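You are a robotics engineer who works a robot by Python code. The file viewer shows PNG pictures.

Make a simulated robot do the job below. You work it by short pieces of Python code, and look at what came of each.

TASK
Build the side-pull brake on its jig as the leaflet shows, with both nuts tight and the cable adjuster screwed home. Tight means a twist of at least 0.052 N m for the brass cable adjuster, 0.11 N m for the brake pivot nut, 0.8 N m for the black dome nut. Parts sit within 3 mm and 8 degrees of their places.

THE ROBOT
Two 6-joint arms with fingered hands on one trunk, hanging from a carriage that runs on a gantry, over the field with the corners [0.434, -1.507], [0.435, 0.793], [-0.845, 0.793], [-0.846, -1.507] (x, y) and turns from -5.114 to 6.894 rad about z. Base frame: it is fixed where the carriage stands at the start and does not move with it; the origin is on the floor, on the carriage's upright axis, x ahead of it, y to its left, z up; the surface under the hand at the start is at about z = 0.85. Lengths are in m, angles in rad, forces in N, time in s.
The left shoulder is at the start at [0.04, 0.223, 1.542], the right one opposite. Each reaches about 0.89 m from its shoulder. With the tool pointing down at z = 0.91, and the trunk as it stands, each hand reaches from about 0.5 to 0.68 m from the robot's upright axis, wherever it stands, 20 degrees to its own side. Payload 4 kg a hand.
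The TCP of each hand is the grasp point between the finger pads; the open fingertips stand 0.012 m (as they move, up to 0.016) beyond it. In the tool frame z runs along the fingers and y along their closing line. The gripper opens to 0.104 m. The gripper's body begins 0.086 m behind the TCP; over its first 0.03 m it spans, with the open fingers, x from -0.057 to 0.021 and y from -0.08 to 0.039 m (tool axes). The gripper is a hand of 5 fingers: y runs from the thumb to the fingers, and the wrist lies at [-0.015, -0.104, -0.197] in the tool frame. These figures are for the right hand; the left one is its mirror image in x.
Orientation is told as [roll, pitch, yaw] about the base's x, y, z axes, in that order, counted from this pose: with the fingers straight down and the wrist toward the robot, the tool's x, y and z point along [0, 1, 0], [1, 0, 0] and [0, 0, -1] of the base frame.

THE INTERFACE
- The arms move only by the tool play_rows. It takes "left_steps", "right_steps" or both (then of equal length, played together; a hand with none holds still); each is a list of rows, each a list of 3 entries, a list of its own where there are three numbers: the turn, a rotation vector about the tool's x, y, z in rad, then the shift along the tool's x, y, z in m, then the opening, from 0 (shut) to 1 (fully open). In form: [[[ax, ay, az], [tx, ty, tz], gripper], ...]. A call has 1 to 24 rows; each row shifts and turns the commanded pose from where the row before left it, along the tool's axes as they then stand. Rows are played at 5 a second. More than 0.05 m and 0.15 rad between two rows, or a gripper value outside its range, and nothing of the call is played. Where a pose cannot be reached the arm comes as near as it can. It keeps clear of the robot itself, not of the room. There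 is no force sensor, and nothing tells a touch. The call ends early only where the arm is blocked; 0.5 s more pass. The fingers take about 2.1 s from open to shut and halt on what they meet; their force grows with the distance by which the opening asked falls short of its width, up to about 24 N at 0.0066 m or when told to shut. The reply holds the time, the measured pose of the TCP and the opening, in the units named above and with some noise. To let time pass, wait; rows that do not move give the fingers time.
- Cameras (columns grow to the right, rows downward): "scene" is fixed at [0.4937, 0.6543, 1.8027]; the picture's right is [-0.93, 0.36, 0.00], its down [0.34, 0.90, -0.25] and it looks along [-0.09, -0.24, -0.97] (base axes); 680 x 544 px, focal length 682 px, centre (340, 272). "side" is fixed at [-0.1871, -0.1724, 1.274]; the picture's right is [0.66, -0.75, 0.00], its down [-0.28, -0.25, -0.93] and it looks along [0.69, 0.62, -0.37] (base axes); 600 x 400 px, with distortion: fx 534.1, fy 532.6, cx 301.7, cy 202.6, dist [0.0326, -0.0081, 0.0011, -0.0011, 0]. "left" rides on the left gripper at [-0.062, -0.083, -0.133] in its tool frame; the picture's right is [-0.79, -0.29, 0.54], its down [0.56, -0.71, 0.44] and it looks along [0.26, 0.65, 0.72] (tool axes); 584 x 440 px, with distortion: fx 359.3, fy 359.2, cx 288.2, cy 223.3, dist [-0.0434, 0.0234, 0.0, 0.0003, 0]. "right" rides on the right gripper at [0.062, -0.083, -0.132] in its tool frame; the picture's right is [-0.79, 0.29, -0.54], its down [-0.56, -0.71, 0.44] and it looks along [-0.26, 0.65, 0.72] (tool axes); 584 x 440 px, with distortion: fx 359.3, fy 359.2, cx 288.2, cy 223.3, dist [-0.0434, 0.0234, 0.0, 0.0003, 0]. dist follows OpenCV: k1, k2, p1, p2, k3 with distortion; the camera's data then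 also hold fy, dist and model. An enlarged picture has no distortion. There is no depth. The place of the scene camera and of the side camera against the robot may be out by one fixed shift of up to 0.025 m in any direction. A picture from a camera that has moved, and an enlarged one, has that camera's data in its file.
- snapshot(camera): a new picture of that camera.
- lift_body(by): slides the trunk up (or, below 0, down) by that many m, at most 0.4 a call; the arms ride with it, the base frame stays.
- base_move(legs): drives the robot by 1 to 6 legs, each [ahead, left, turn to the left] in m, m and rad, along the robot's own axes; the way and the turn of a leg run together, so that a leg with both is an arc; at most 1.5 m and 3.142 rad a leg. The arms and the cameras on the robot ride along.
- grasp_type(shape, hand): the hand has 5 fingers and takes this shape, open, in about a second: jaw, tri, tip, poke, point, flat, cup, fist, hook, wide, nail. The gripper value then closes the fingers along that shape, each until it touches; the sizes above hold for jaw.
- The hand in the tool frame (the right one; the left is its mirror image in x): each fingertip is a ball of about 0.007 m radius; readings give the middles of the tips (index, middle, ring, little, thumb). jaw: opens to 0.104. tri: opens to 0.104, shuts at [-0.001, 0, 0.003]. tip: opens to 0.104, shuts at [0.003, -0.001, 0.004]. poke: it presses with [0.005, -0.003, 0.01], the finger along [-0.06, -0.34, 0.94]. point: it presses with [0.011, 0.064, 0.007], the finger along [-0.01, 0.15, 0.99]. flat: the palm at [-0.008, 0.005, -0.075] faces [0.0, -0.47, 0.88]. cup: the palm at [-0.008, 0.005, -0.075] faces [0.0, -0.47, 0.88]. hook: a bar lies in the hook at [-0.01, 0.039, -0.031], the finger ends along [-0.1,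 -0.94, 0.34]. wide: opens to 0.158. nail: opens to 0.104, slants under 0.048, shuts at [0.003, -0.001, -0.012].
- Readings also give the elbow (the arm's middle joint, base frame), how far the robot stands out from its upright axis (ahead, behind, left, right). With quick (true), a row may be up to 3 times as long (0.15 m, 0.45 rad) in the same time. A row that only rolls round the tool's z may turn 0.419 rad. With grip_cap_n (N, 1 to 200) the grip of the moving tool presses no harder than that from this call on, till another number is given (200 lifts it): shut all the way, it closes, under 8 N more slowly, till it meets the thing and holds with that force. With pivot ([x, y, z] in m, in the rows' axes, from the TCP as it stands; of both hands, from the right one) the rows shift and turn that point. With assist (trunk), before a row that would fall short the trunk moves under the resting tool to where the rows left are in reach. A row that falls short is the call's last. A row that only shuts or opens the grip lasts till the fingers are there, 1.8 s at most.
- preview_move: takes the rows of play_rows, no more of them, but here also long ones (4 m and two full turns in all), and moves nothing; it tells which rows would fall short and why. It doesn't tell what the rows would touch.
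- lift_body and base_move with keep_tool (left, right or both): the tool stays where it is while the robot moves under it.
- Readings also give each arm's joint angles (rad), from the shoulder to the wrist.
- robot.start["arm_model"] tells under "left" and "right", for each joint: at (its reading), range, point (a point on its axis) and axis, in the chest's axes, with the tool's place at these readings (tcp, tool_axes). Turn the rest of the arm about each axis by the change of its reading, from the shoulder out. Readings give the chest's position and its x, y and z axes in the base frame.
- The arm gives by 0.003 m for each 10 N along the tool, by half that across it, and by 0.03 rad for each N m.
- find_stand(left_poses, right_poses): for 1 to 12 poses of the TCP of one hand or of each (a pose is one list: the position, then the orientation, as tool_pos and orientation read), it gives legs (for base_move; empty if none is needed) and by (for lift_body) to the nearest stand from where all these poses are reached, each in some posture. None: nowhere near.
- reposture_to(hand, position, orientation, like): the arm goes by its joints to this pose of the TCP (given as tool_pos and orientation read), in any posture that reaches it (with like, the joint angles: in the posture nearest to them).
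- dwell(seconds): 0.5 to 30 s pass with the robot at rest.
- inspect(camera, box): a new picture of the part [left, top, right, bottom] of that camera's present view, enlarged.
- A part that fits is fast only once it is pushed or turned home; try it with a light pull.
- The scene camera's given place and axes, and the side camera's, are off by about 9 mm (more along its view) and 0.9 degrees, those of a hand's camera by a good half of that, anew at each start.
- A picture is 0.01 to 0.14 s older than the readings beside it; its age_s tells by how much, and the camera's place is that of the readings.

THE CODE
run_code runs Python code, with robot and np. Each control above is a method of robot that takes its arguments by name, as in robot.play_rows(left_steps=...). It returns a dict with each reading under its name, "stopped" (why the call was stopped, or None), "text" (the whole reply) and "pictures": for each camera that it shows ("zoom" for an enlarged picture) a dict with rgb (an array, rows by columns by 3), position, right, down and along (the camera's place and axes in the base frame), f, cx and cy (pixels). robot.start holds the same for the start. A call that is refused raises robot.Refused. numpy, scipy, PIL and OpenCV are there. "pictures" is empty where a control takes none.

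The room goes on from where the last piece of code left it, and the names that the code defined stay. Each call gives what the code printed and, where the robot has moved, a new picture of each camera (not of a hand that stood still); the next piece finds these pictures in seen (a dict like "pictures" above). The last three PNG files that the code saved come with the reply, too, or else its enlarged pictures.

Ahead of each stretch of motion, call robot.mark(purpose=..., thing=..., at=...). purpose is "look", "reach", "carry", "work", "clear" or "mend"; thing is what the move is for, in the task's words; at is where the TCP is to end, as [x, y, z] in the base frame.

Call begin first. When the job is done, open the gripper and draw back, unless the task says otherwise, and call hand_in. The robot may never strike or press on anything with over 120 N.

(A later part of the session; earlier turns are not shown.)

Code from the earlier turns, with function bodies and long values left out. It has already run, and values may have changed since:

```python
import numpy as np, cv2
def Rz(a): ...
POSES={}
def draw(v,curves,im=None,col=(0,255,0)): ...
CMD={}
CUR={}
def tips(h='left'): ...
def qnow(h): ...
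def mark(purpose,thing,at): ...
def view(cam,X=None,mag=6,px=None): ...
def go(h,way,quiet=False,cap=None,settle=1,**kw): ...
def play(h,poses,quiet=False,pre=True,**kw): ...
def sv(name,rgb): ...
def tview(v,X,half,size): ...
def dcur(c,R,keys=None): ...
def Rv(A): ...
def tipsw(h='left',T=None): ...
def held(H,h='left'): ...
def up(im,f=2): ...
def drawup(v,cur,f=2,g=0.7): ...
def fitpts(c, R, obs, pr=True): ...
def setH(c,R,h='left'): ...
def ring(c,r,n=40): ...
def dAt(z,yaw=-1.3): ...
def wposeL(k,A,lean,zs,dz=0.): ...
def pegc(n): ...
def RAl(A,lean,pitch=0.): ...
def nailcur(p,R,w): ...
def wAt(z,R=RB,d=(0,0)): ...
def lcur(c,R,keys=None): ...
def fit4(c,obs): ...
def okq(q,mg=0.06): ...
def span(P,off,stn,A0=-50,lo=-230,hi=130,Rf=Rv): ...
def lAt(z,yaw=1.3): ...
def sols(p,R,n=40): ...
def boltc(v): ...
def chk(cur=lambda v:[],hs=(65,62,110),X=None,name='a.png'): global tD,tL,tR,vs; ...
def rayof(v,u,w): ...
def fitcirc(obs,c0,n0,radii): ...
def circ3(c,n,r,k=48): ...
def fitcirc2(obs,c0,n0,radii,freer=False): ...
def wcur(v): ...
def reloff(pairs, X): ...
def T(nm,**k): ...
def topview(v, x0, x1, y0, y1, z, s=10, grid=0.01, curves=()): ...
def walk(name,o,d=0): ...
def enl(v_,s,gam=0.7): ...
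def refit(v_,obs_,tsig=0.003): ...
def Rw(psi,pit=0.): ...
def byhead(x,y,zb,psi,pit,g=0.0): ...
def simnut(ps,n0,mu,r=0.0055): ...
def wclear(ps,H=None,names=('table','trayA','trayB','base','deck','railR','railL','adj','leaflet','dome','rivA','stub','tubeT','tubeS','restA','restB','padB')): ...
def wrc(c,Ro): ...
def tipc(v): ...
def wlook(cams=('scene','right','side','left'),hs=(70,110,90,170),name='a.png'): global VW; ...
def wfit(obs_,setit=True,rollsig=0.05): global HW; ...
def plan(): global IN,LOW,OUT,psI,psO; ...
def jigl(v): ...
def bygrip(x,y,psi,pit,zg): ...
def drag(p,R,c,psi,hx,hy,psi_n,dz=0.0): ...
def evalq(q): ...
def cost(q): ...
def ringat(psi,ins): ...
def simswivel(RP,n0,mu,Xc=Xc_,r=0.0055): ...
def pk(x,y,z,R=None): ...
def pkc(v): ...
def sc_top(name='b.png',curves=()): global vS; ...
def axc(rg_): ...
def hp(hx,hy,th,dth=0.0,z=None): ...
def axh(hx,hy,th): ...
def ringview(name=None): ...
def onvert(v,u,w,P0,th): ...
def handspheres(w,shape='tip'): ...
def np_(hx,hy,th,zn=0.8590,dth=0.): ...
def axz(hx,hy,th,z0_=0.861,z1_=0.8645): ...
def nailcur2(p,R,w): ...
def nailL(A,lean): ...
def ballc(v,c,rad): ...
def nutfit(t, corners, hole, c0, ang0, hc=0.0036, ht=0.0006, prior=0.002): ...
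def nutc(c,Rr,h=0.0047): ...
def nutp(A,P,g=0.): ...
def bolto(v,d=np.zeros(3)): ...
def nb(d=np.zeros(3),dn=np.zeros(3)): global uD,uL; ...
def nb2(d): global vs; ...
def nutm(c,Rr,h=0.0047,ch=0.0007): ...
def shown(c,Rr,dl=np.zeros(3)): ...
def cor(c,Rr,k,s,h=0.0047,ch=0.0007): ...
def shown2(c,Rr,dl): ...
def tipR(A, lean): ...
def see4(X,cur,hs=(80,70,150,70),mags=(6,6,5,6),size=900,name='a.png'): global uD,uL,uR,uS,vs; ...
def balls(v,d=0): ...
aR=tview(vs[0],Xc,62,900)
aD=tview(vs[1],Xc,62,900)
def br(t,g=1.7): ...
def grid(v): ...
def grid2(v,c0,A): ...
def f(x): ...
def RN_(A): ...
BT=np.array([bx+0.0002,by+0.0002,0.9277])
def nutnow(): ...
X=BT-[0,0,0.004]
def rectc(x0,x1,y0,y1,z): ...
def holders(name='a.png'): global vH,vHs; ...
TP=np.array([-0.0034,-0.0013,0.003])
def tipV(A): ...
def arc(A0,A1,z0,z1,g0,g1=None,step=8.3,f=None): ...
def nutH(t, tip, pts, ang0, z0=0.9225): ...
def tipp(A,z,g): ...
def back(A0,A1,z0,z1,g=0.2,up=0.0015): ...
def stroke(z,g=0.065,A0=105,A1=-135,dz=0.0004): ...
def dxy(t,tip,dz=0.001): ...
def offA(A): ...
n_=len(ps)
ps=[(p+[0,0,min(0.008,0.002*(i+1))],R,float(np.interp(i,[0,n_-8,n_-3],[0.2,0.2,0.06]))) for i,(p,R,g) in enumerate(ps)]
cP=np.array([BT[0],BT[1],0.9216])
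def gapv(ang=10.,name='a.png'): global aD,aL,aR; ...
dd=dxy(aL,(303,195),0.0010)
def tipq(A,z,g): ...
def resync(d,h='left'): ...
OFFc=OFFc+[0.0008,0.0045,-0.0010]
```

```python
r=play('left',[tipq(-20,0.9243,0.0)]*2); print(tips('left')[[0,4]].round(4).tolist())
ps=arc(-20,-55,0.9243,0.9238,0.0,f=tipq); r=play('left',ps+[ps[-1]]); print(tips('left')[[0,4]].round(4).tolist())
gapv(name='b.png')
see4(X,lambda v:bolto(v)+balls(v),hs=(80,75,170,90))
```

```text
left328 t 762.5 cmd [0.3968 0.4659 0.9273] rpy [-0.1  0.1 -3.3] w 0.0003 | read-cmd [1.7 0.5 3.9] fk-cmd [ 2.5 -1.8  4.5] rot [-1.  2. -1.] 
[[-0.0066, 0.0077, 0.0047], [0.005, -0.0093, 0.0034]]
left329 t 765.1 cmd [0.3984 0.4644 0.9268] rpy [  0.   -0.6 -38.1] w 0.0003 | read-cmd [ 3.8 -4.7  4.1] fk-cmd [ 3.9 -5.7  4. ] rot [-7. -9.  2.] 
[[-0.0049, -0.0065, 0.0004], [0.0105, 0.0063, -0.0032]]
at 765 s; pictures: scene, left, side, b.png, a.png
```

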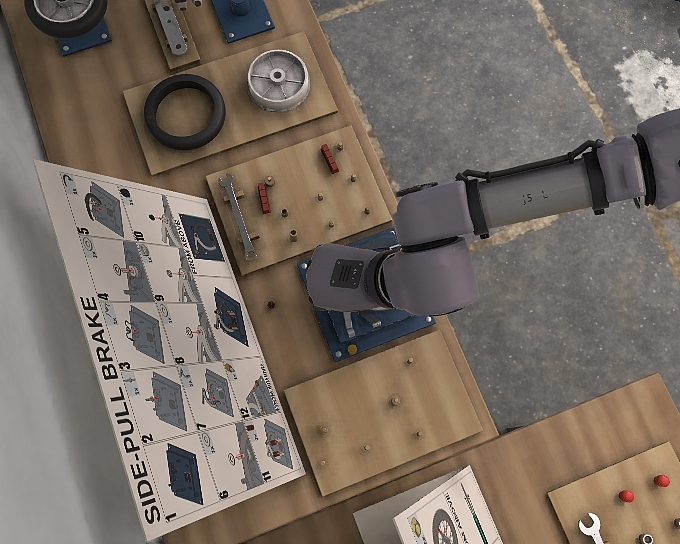

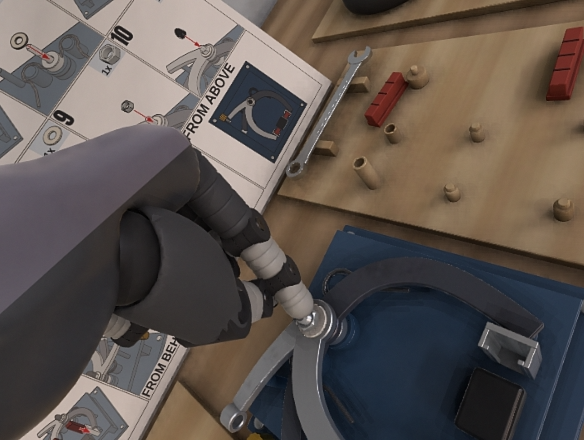

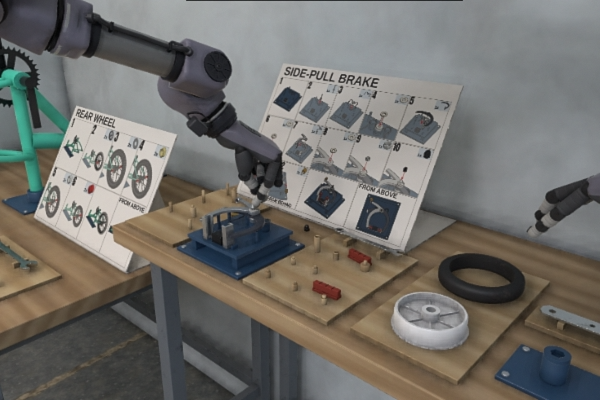

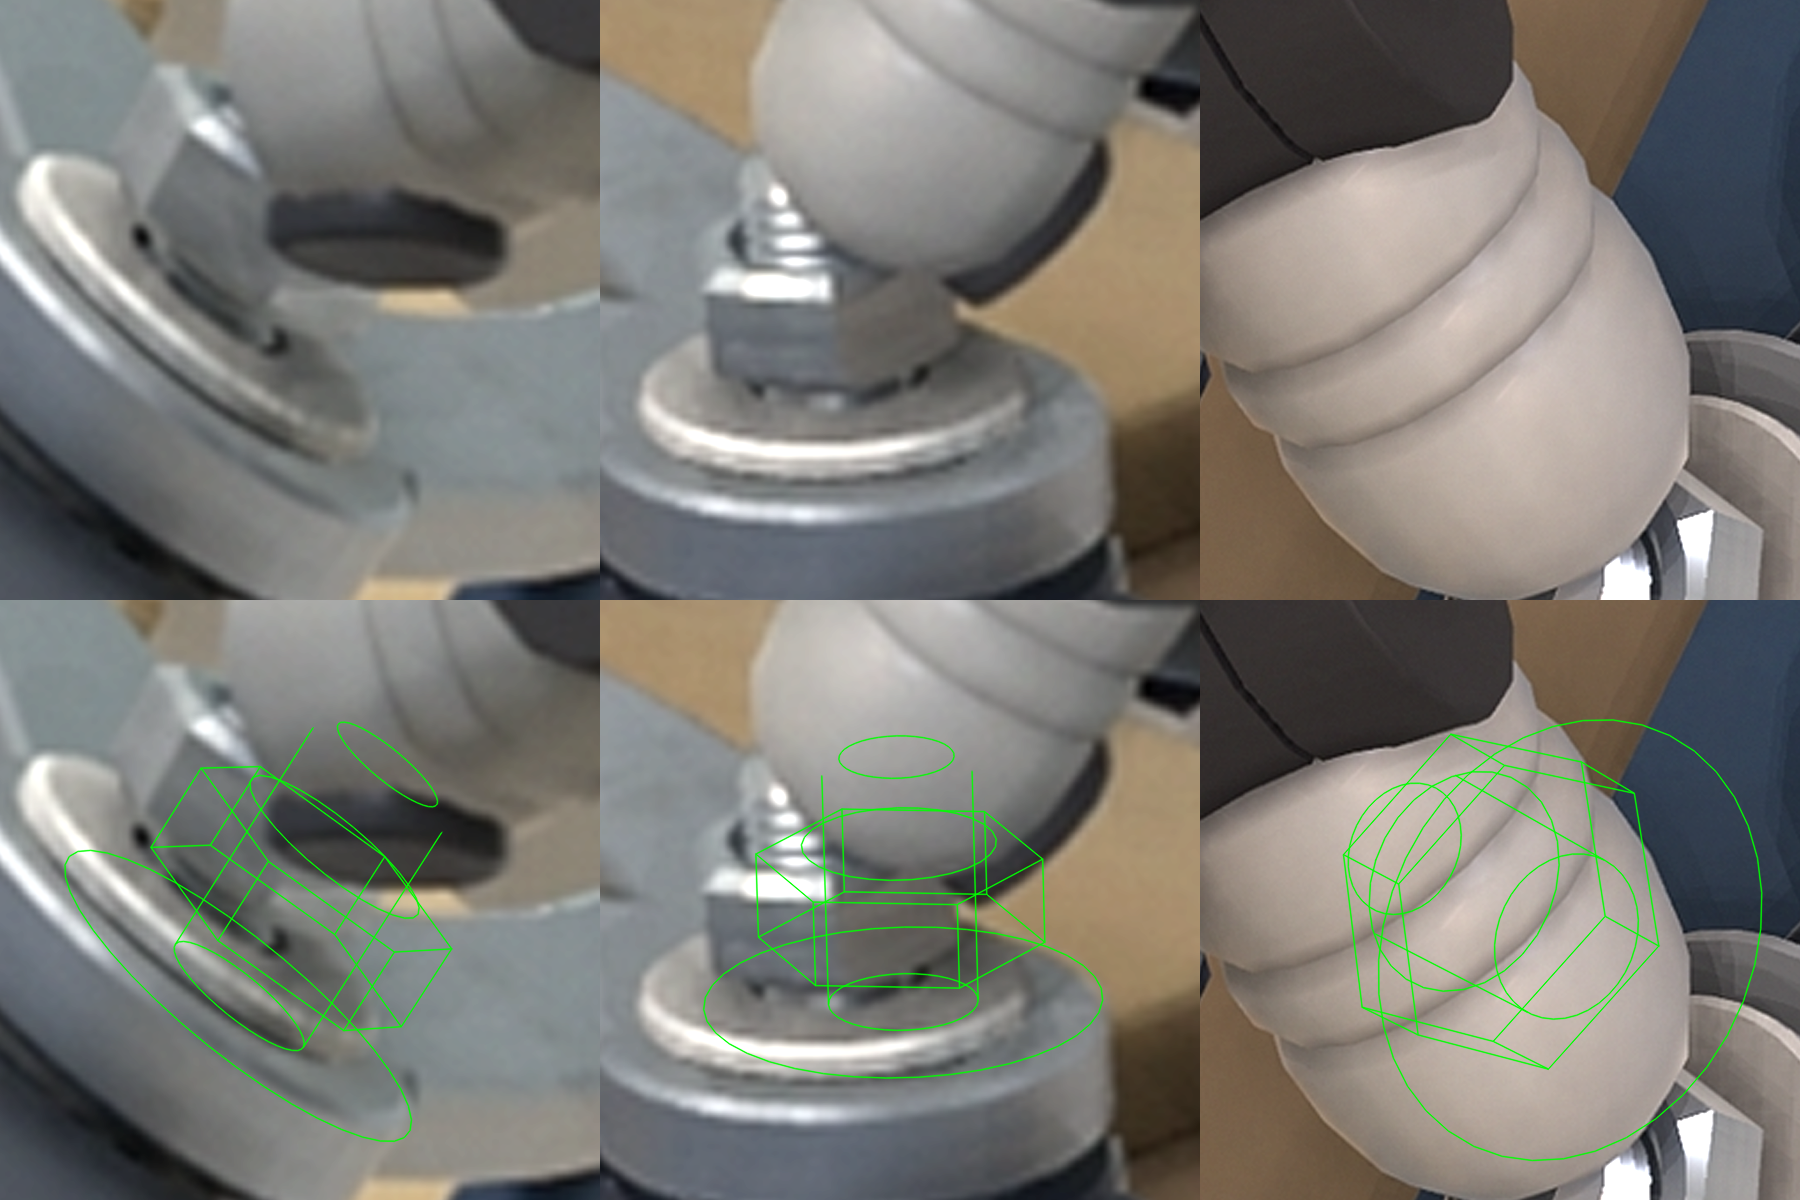

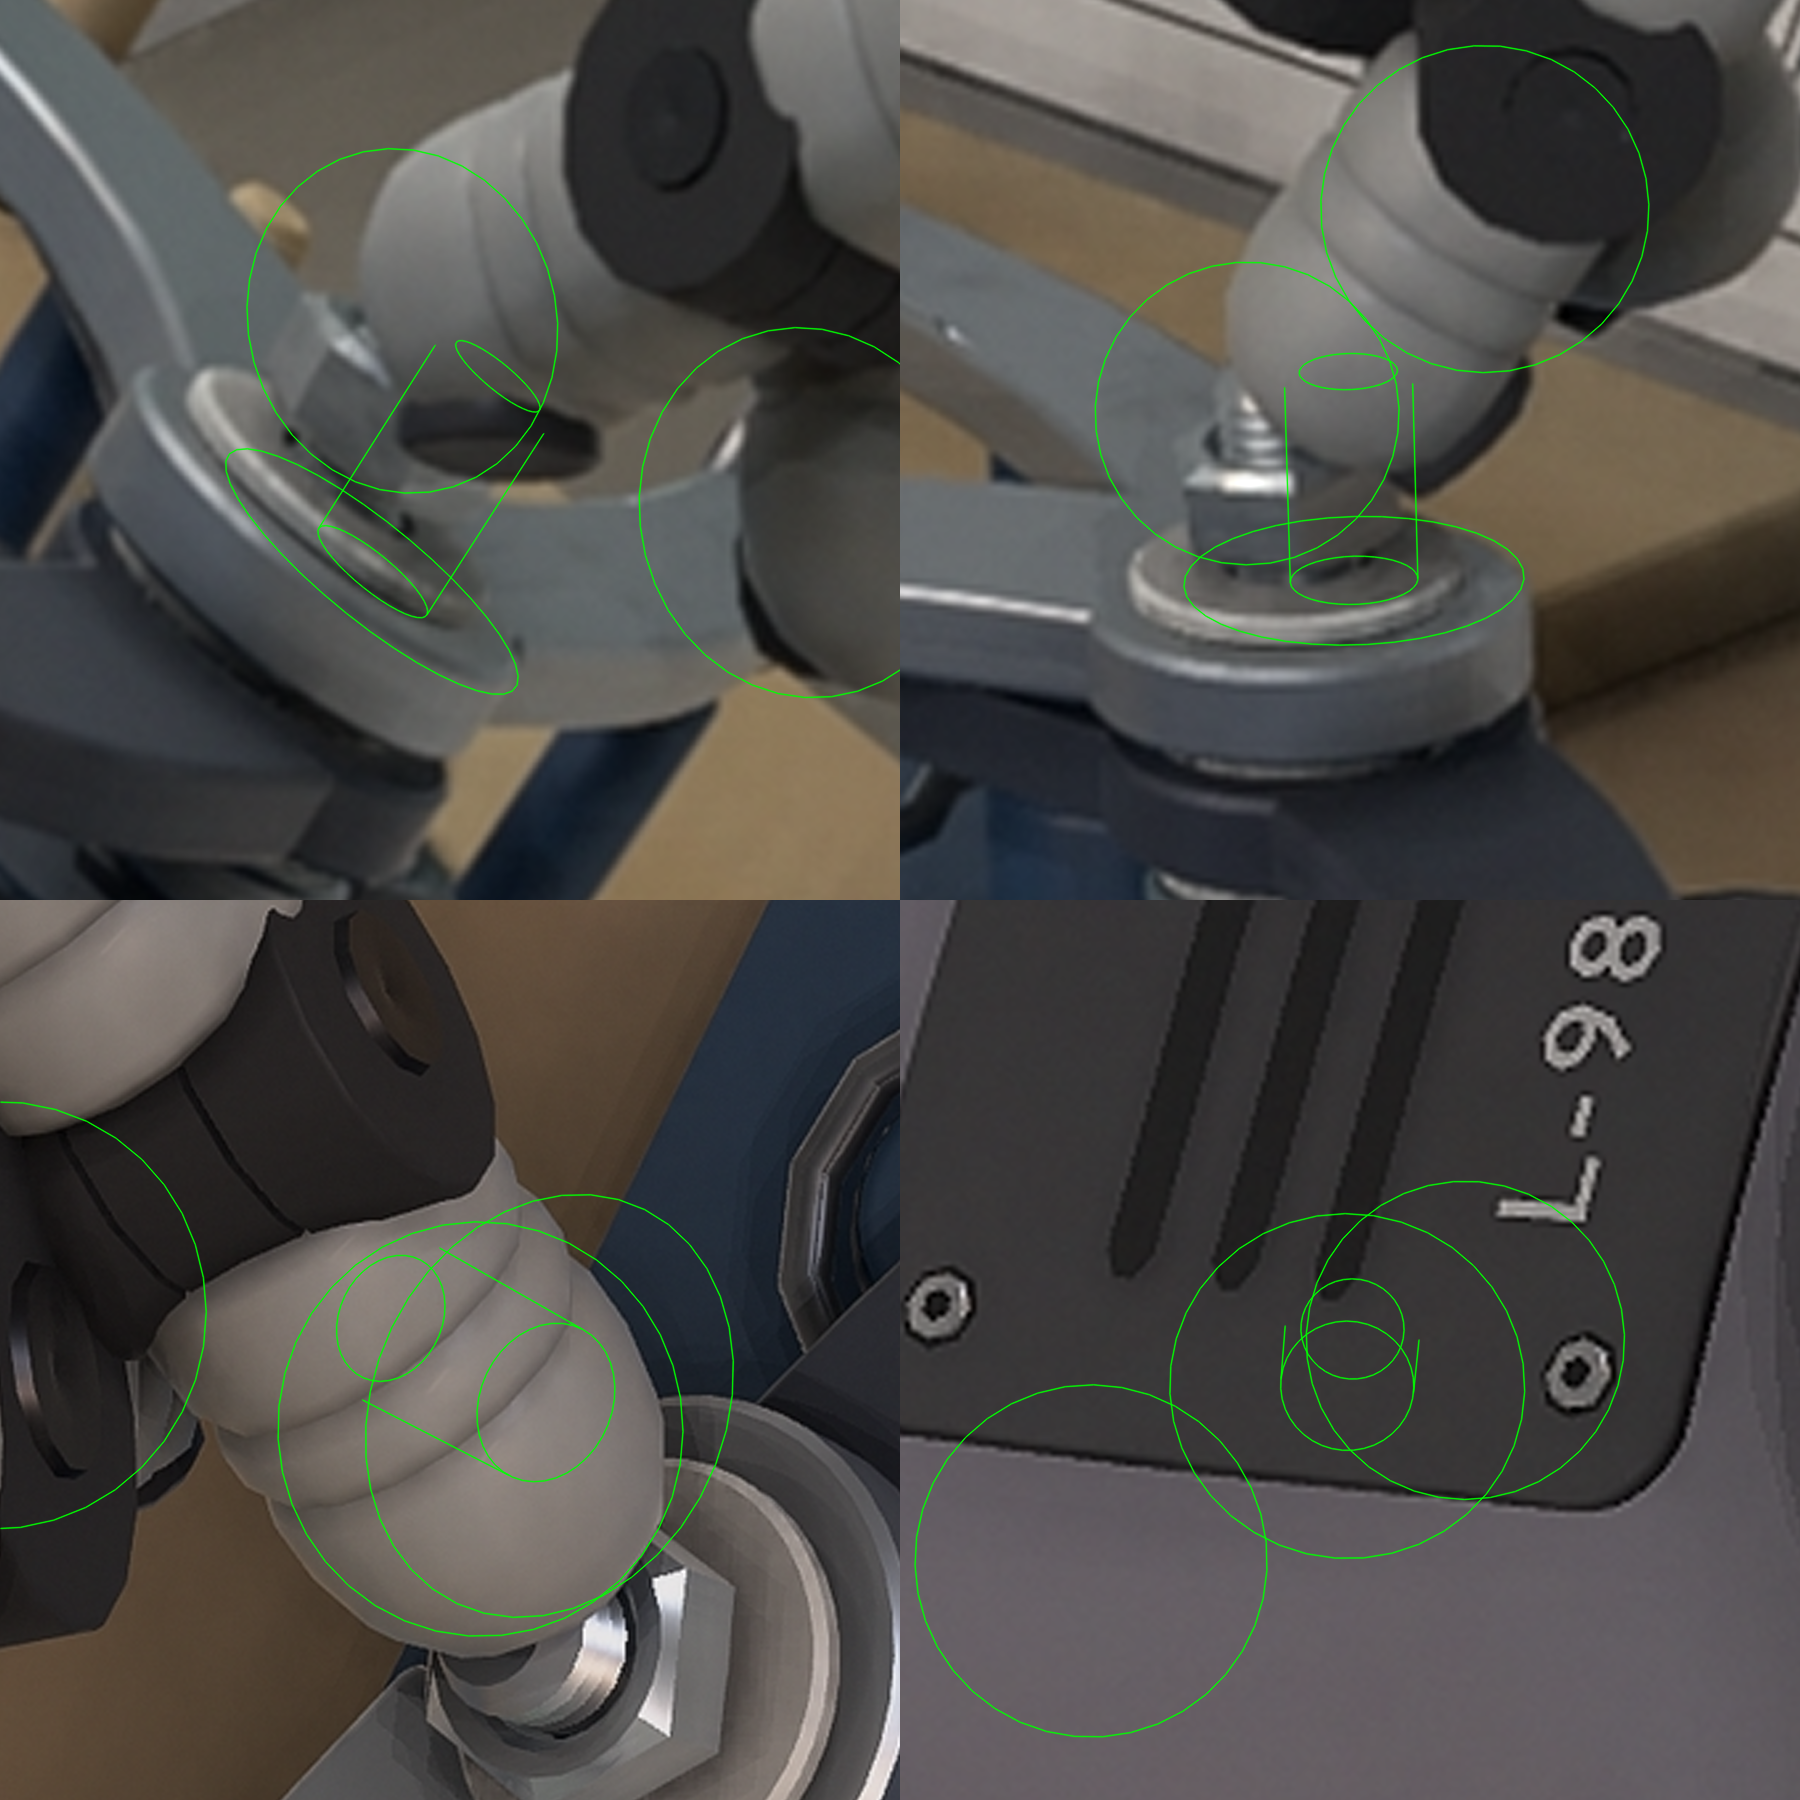

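```python
p0,R0_=CMD['left']
mark('mend','pivot nut',p0+[0,0,0.012])
try:
    r=play('left',[(p0+[0.001,-0.0015,0.003],R0_,0.12),(p0+[0.001,-0.0015,0.005],R0_,0.25),(p0+[0.001,-0.0015,0.005],R0_,0.25),(p0+[0,0,0.012],R0_,0.25),(p0+[0,0,0.012],R0_,0.25)])
except RuntimeError as e: print(e)
print(tips('left')[[0,4]].round(4).tolist())
gapv(ang=-15,name='b.png'); holders()
```

```text
left330 t 766.5 cmd [0.3984 0.4644 0.9388] rpy [  0.2  -0.1 -38.1] w 0.0266 | read-cmd [ 1.3 -0.1  0.5] fk-cmd [ 1.7 -0.7  0.6] rot [ 2. -4.  2.] 
[[-0.007, 0.0202, 0.0039], [-0.0003, -0.021, 0.0032]]
at 767 s; pictures: scene, left, side, b.png, a.png
```

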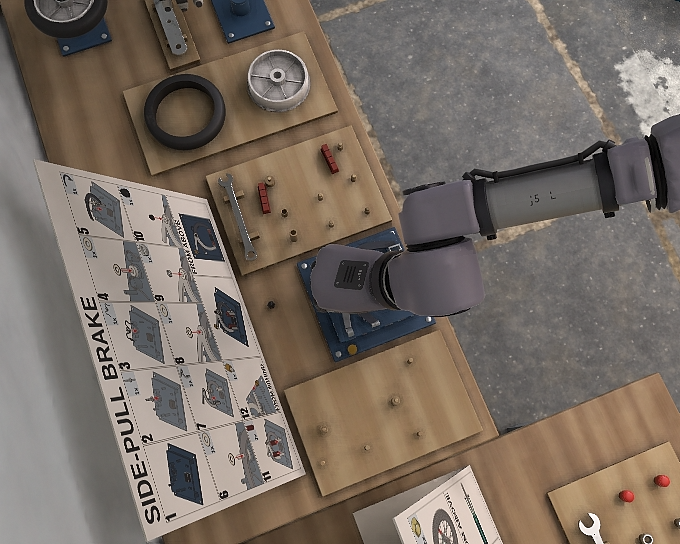

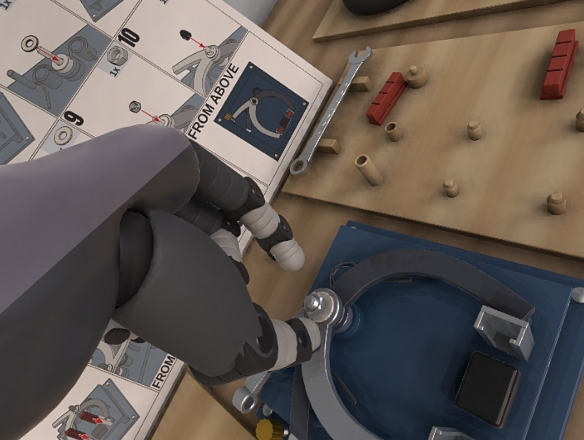

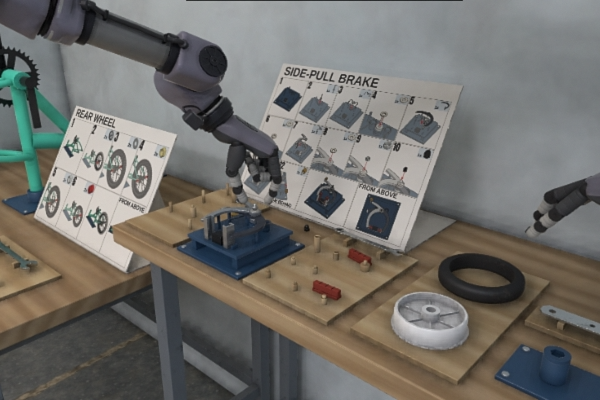

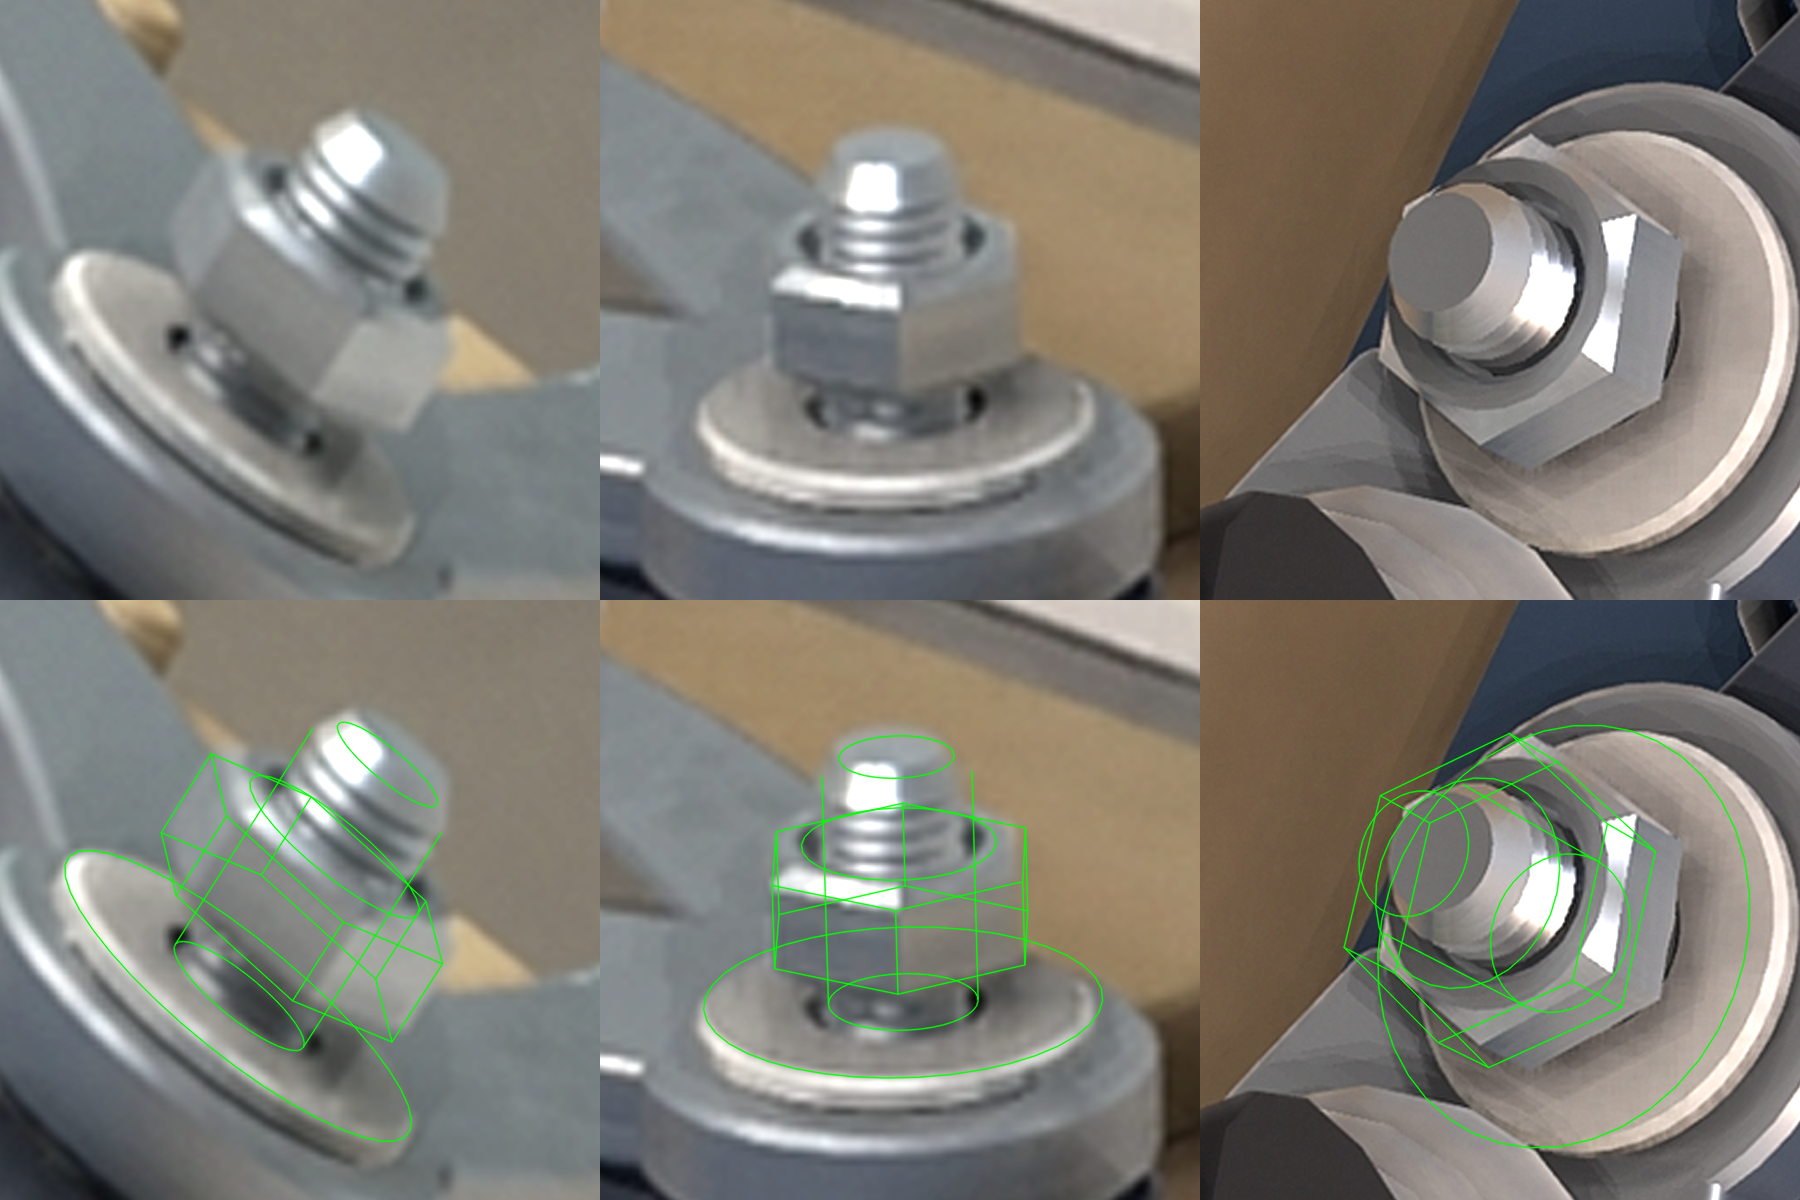

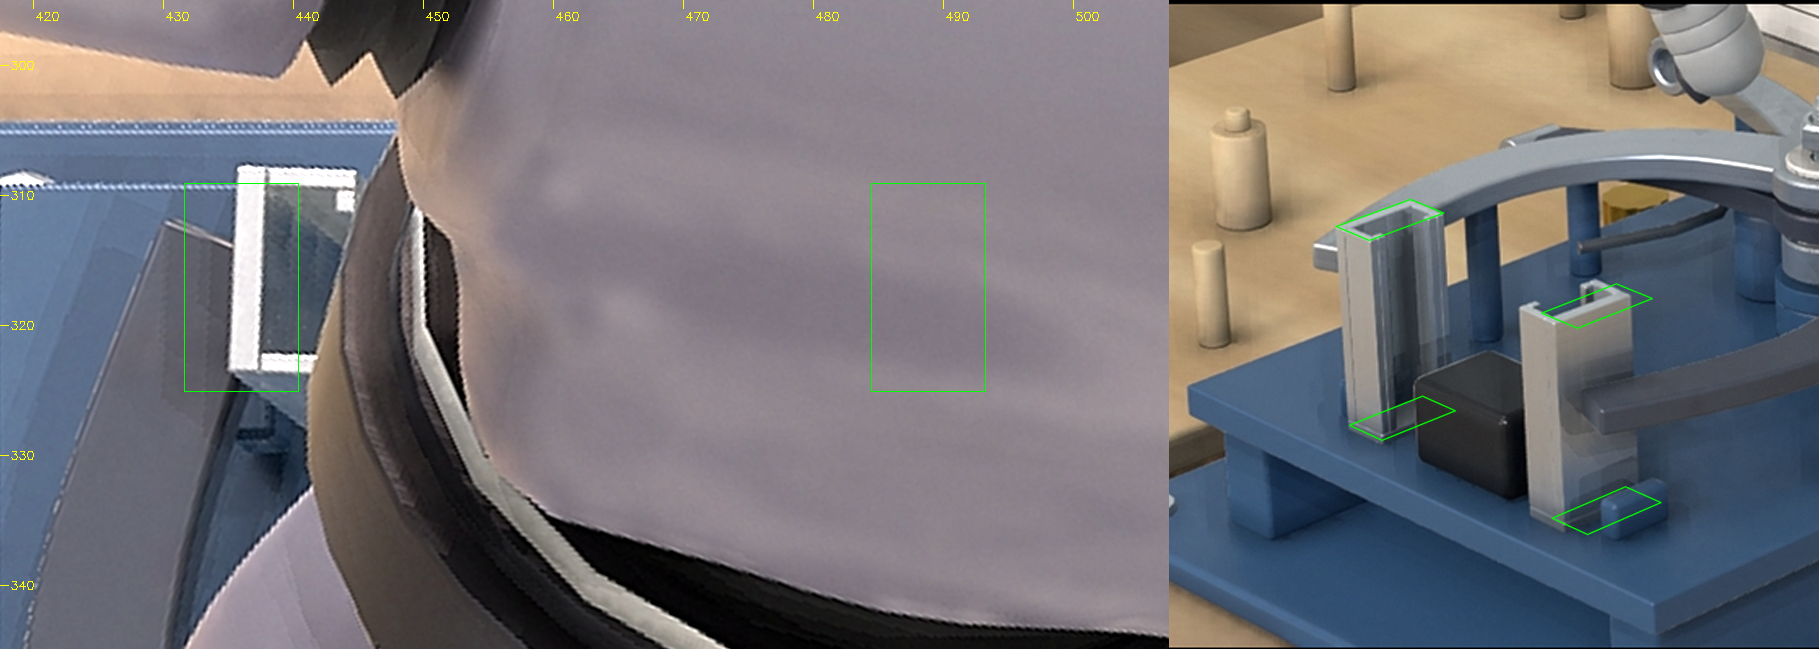

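```python
import inspect
for c in ['scene','side','left','right']:
    s=robot.snapshot(camera=c)['pictures'][c]
    globals()['S_'+c]=s
from PIL import Image
ims=[S_scene['rgb'],S_side['rgb'],S_left['rgb'],S_right['rgb']]
W=np.zeros((544+440,680+600,3),np.uint8)
W[:544,:680]=ims[0]; W[:400,680:]=ims[1]; W[544:,:584]=ims[2]; W[544:,680:680+584]=ims[3]
Image.fromarray(W).save('b.png')
gapv(-13.,'a.png')
holders('c.png')
print(CMD['left'], qnow('left'))
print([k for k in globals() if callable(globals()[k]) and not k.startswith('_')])
```

```text
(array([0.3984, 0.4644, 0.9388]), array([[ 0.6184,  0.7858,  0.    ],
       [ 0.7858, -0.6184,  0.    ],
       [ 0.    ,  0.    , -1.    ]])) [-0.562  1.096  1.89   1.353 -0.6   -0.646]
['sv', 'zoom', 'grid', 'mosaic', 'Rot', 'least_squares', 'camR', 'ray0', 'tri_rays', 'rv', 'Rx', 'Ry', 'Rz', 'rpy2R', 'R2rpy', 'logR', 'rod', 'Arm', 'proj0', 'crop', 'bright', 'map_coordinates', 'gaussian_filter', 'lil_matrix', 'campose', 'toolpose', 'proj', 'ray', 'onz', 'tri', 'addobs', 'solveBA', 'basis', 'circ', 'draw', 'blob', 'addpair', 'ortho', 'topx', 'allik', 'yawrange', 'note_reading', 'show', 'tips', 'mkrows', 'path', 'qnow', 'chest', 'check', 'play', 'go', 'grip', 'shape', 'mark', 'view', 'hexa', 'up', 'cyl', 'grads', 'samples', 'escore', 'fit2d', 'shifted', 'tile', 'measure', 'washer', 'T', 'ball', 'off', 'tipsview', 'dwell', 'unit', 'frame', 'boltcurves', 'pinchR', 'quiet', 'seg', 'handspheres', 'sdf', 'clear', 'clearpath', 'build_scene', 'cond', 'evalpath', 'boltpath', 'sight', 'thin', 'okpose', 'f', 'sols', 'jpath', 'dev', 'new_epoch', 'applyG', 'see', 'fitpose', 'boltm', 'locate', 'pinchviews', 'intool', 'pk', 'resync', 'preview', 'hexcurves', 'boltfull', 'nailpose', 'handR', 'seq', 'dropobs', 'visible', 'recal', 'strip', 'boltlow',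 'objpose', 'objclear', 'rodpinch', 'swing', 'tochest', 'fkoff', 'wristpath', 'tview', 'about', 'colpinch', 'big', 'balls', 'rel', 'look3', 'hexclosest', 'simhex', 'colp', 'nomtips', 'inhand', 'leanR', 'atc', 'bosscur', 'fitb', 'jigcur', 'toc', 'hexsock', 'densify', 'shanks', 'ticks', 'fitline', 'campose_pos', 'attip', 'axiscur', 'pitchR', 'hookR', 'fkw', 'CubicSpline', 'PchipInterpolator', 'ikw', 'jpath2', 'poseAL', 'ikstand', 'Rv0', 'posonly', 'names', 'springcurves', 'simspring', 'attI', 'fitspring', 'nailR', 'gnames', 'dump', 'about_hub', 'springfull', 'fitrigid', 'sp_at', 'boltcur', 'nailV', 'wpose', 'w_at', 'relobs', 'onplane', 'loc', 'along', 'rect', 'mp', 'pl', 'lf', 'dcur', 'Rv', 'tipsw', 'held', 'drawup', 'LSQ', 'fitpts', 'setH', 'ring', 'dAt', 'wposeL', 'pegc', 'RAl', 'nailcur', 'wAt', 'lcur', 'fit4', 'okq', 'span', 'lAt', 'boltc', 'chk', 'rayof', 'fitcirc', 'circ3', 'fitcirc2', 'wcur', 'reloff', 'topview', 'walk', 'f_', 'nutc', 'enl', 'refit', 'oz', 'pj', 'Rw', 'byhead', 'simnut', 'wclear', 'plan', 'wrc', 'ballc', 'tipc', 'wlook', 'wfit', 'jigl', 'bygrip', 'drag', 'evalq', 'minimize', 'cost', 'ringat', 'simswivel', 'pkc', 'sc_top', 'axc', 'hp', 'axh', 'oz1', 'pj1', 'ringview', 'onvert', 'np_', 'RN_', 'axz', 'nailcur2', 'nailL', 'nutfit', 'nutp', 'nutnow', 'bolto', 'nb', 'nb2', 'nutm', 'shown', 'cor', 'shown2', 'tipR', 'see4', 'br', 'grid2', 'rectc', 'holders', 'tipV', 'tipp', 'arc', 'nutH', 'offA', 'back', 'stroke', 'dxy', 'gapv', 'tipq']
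at 767 s; pictures: b.png, a.png, c.png
```

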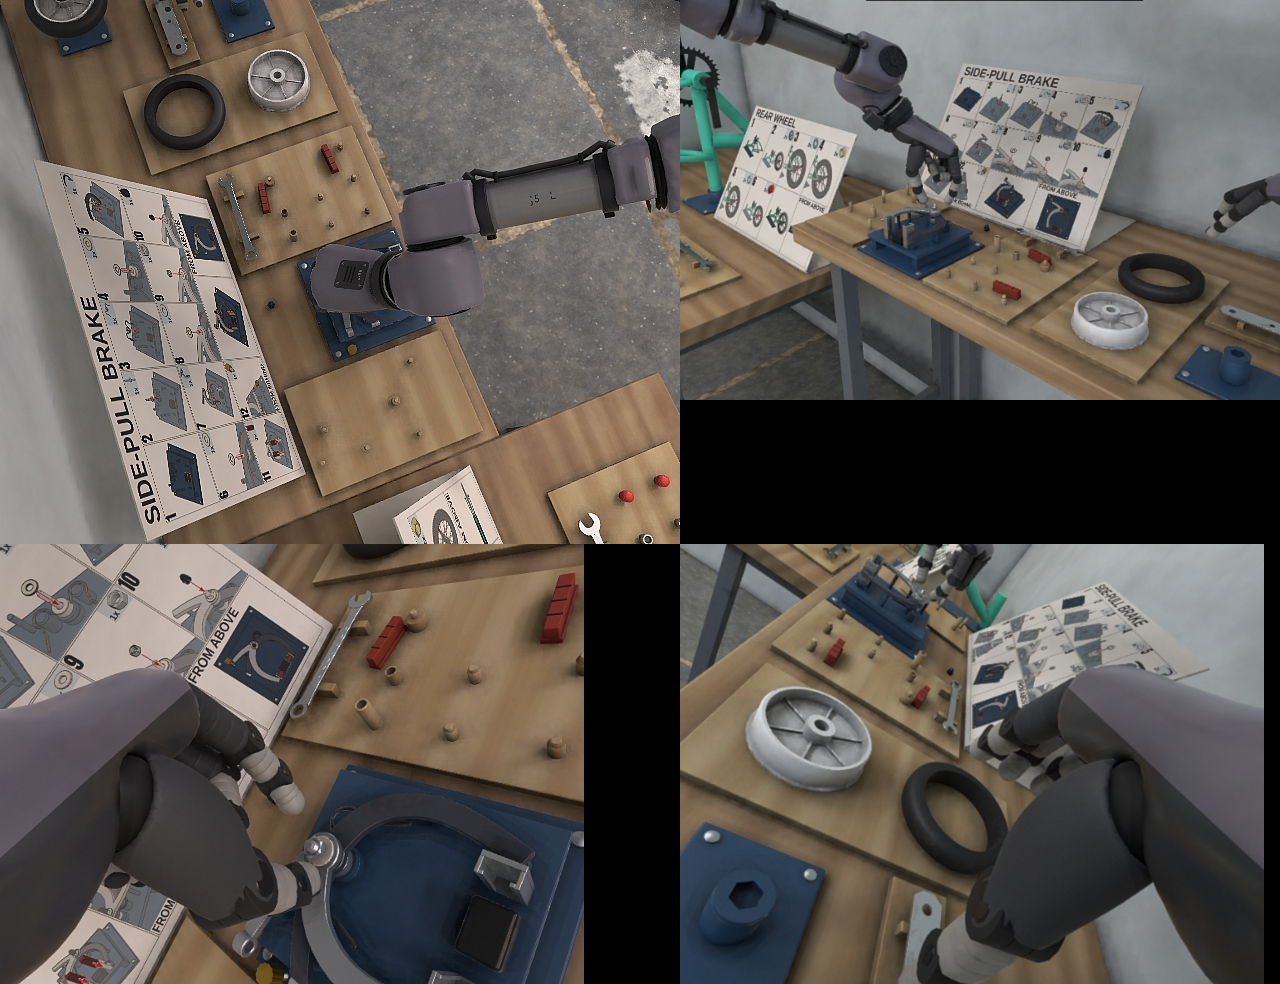

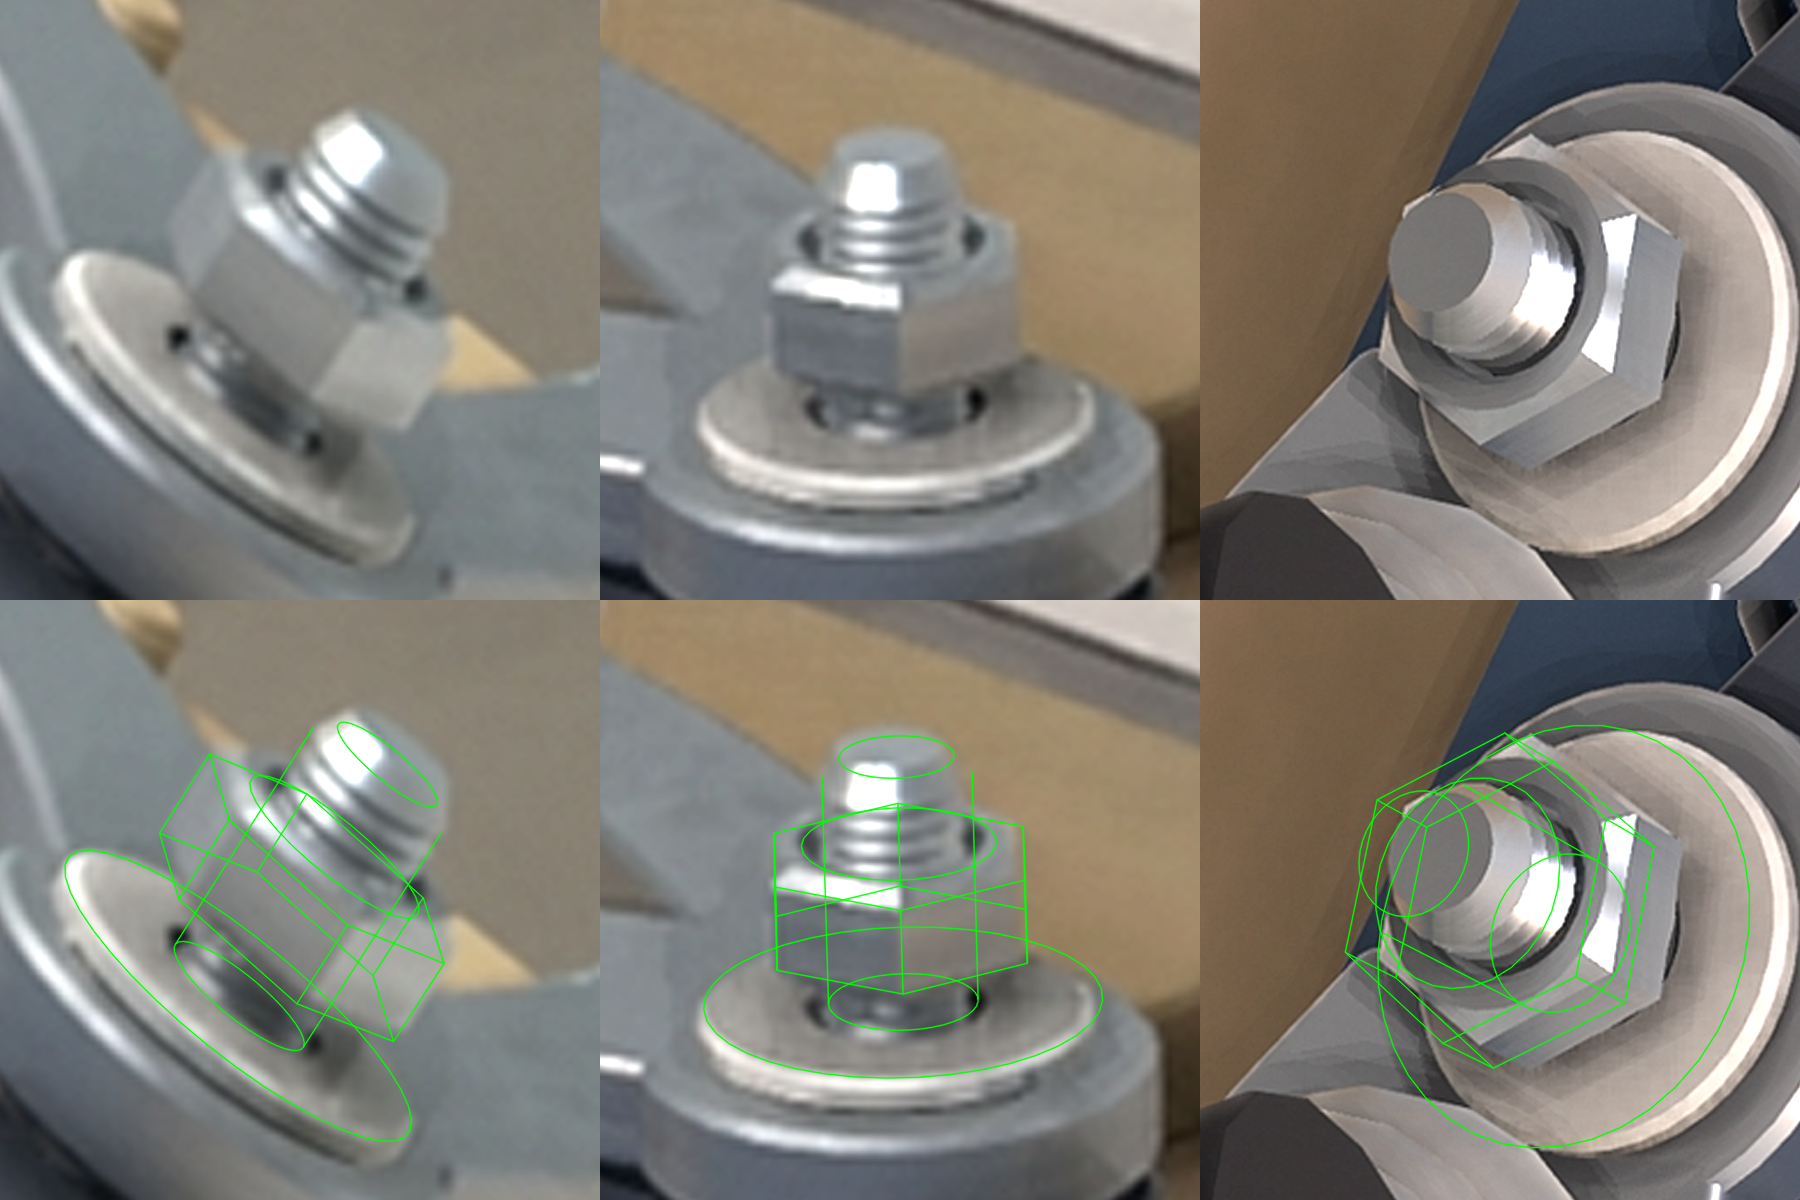

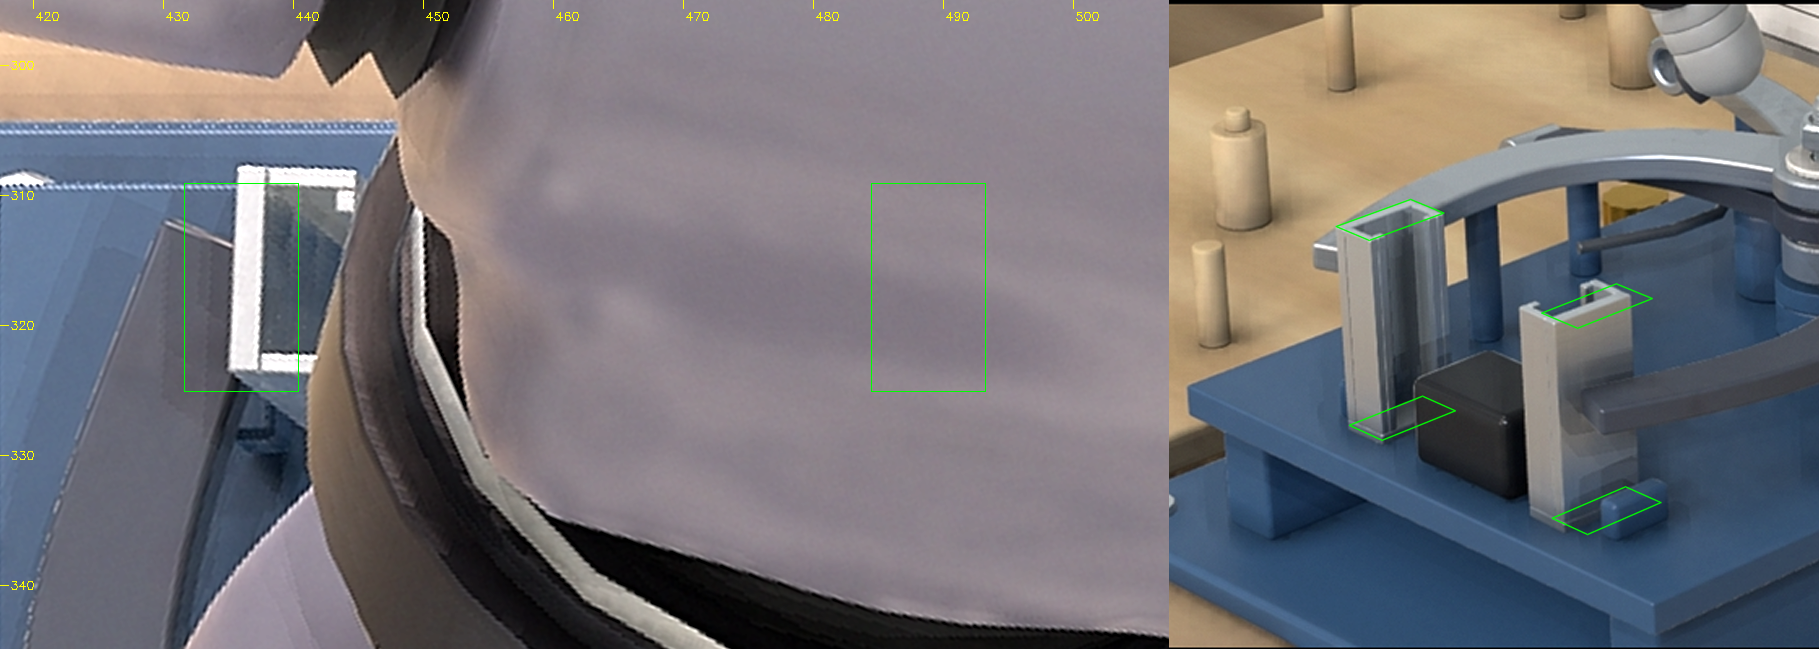

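```python
z1=robot.inspect(camera='left',box=[90,0,250,150])['pictures']['zoom']['rgb']
z2=robot.inspect(camera='scene',box=[115,195,215,300])['pictures']['zoom']['rgb']
z3=robot.inspect(camera='side',box=[345,125,435,195])['pictures']['zoom']['rgb']
print(z1.shape,z2.shape,z3.shape)
import cv2
f9=lambda im:cv2.resize(im,(int(im.shape[1]*800/im.shape[0]),800),interpolation=cv2.INTER_CUBIC)
sv('a.png',np.hstack([f9(z1),f9(np.ascontiguousarray(np.rot90(z2,-1)))])); sv('b.png',f9(z3))
```

```text
(443, 584, 3) (544, 680, 3) (396, 600, 3)
at 767 s; pictures: a.png, b.png
```

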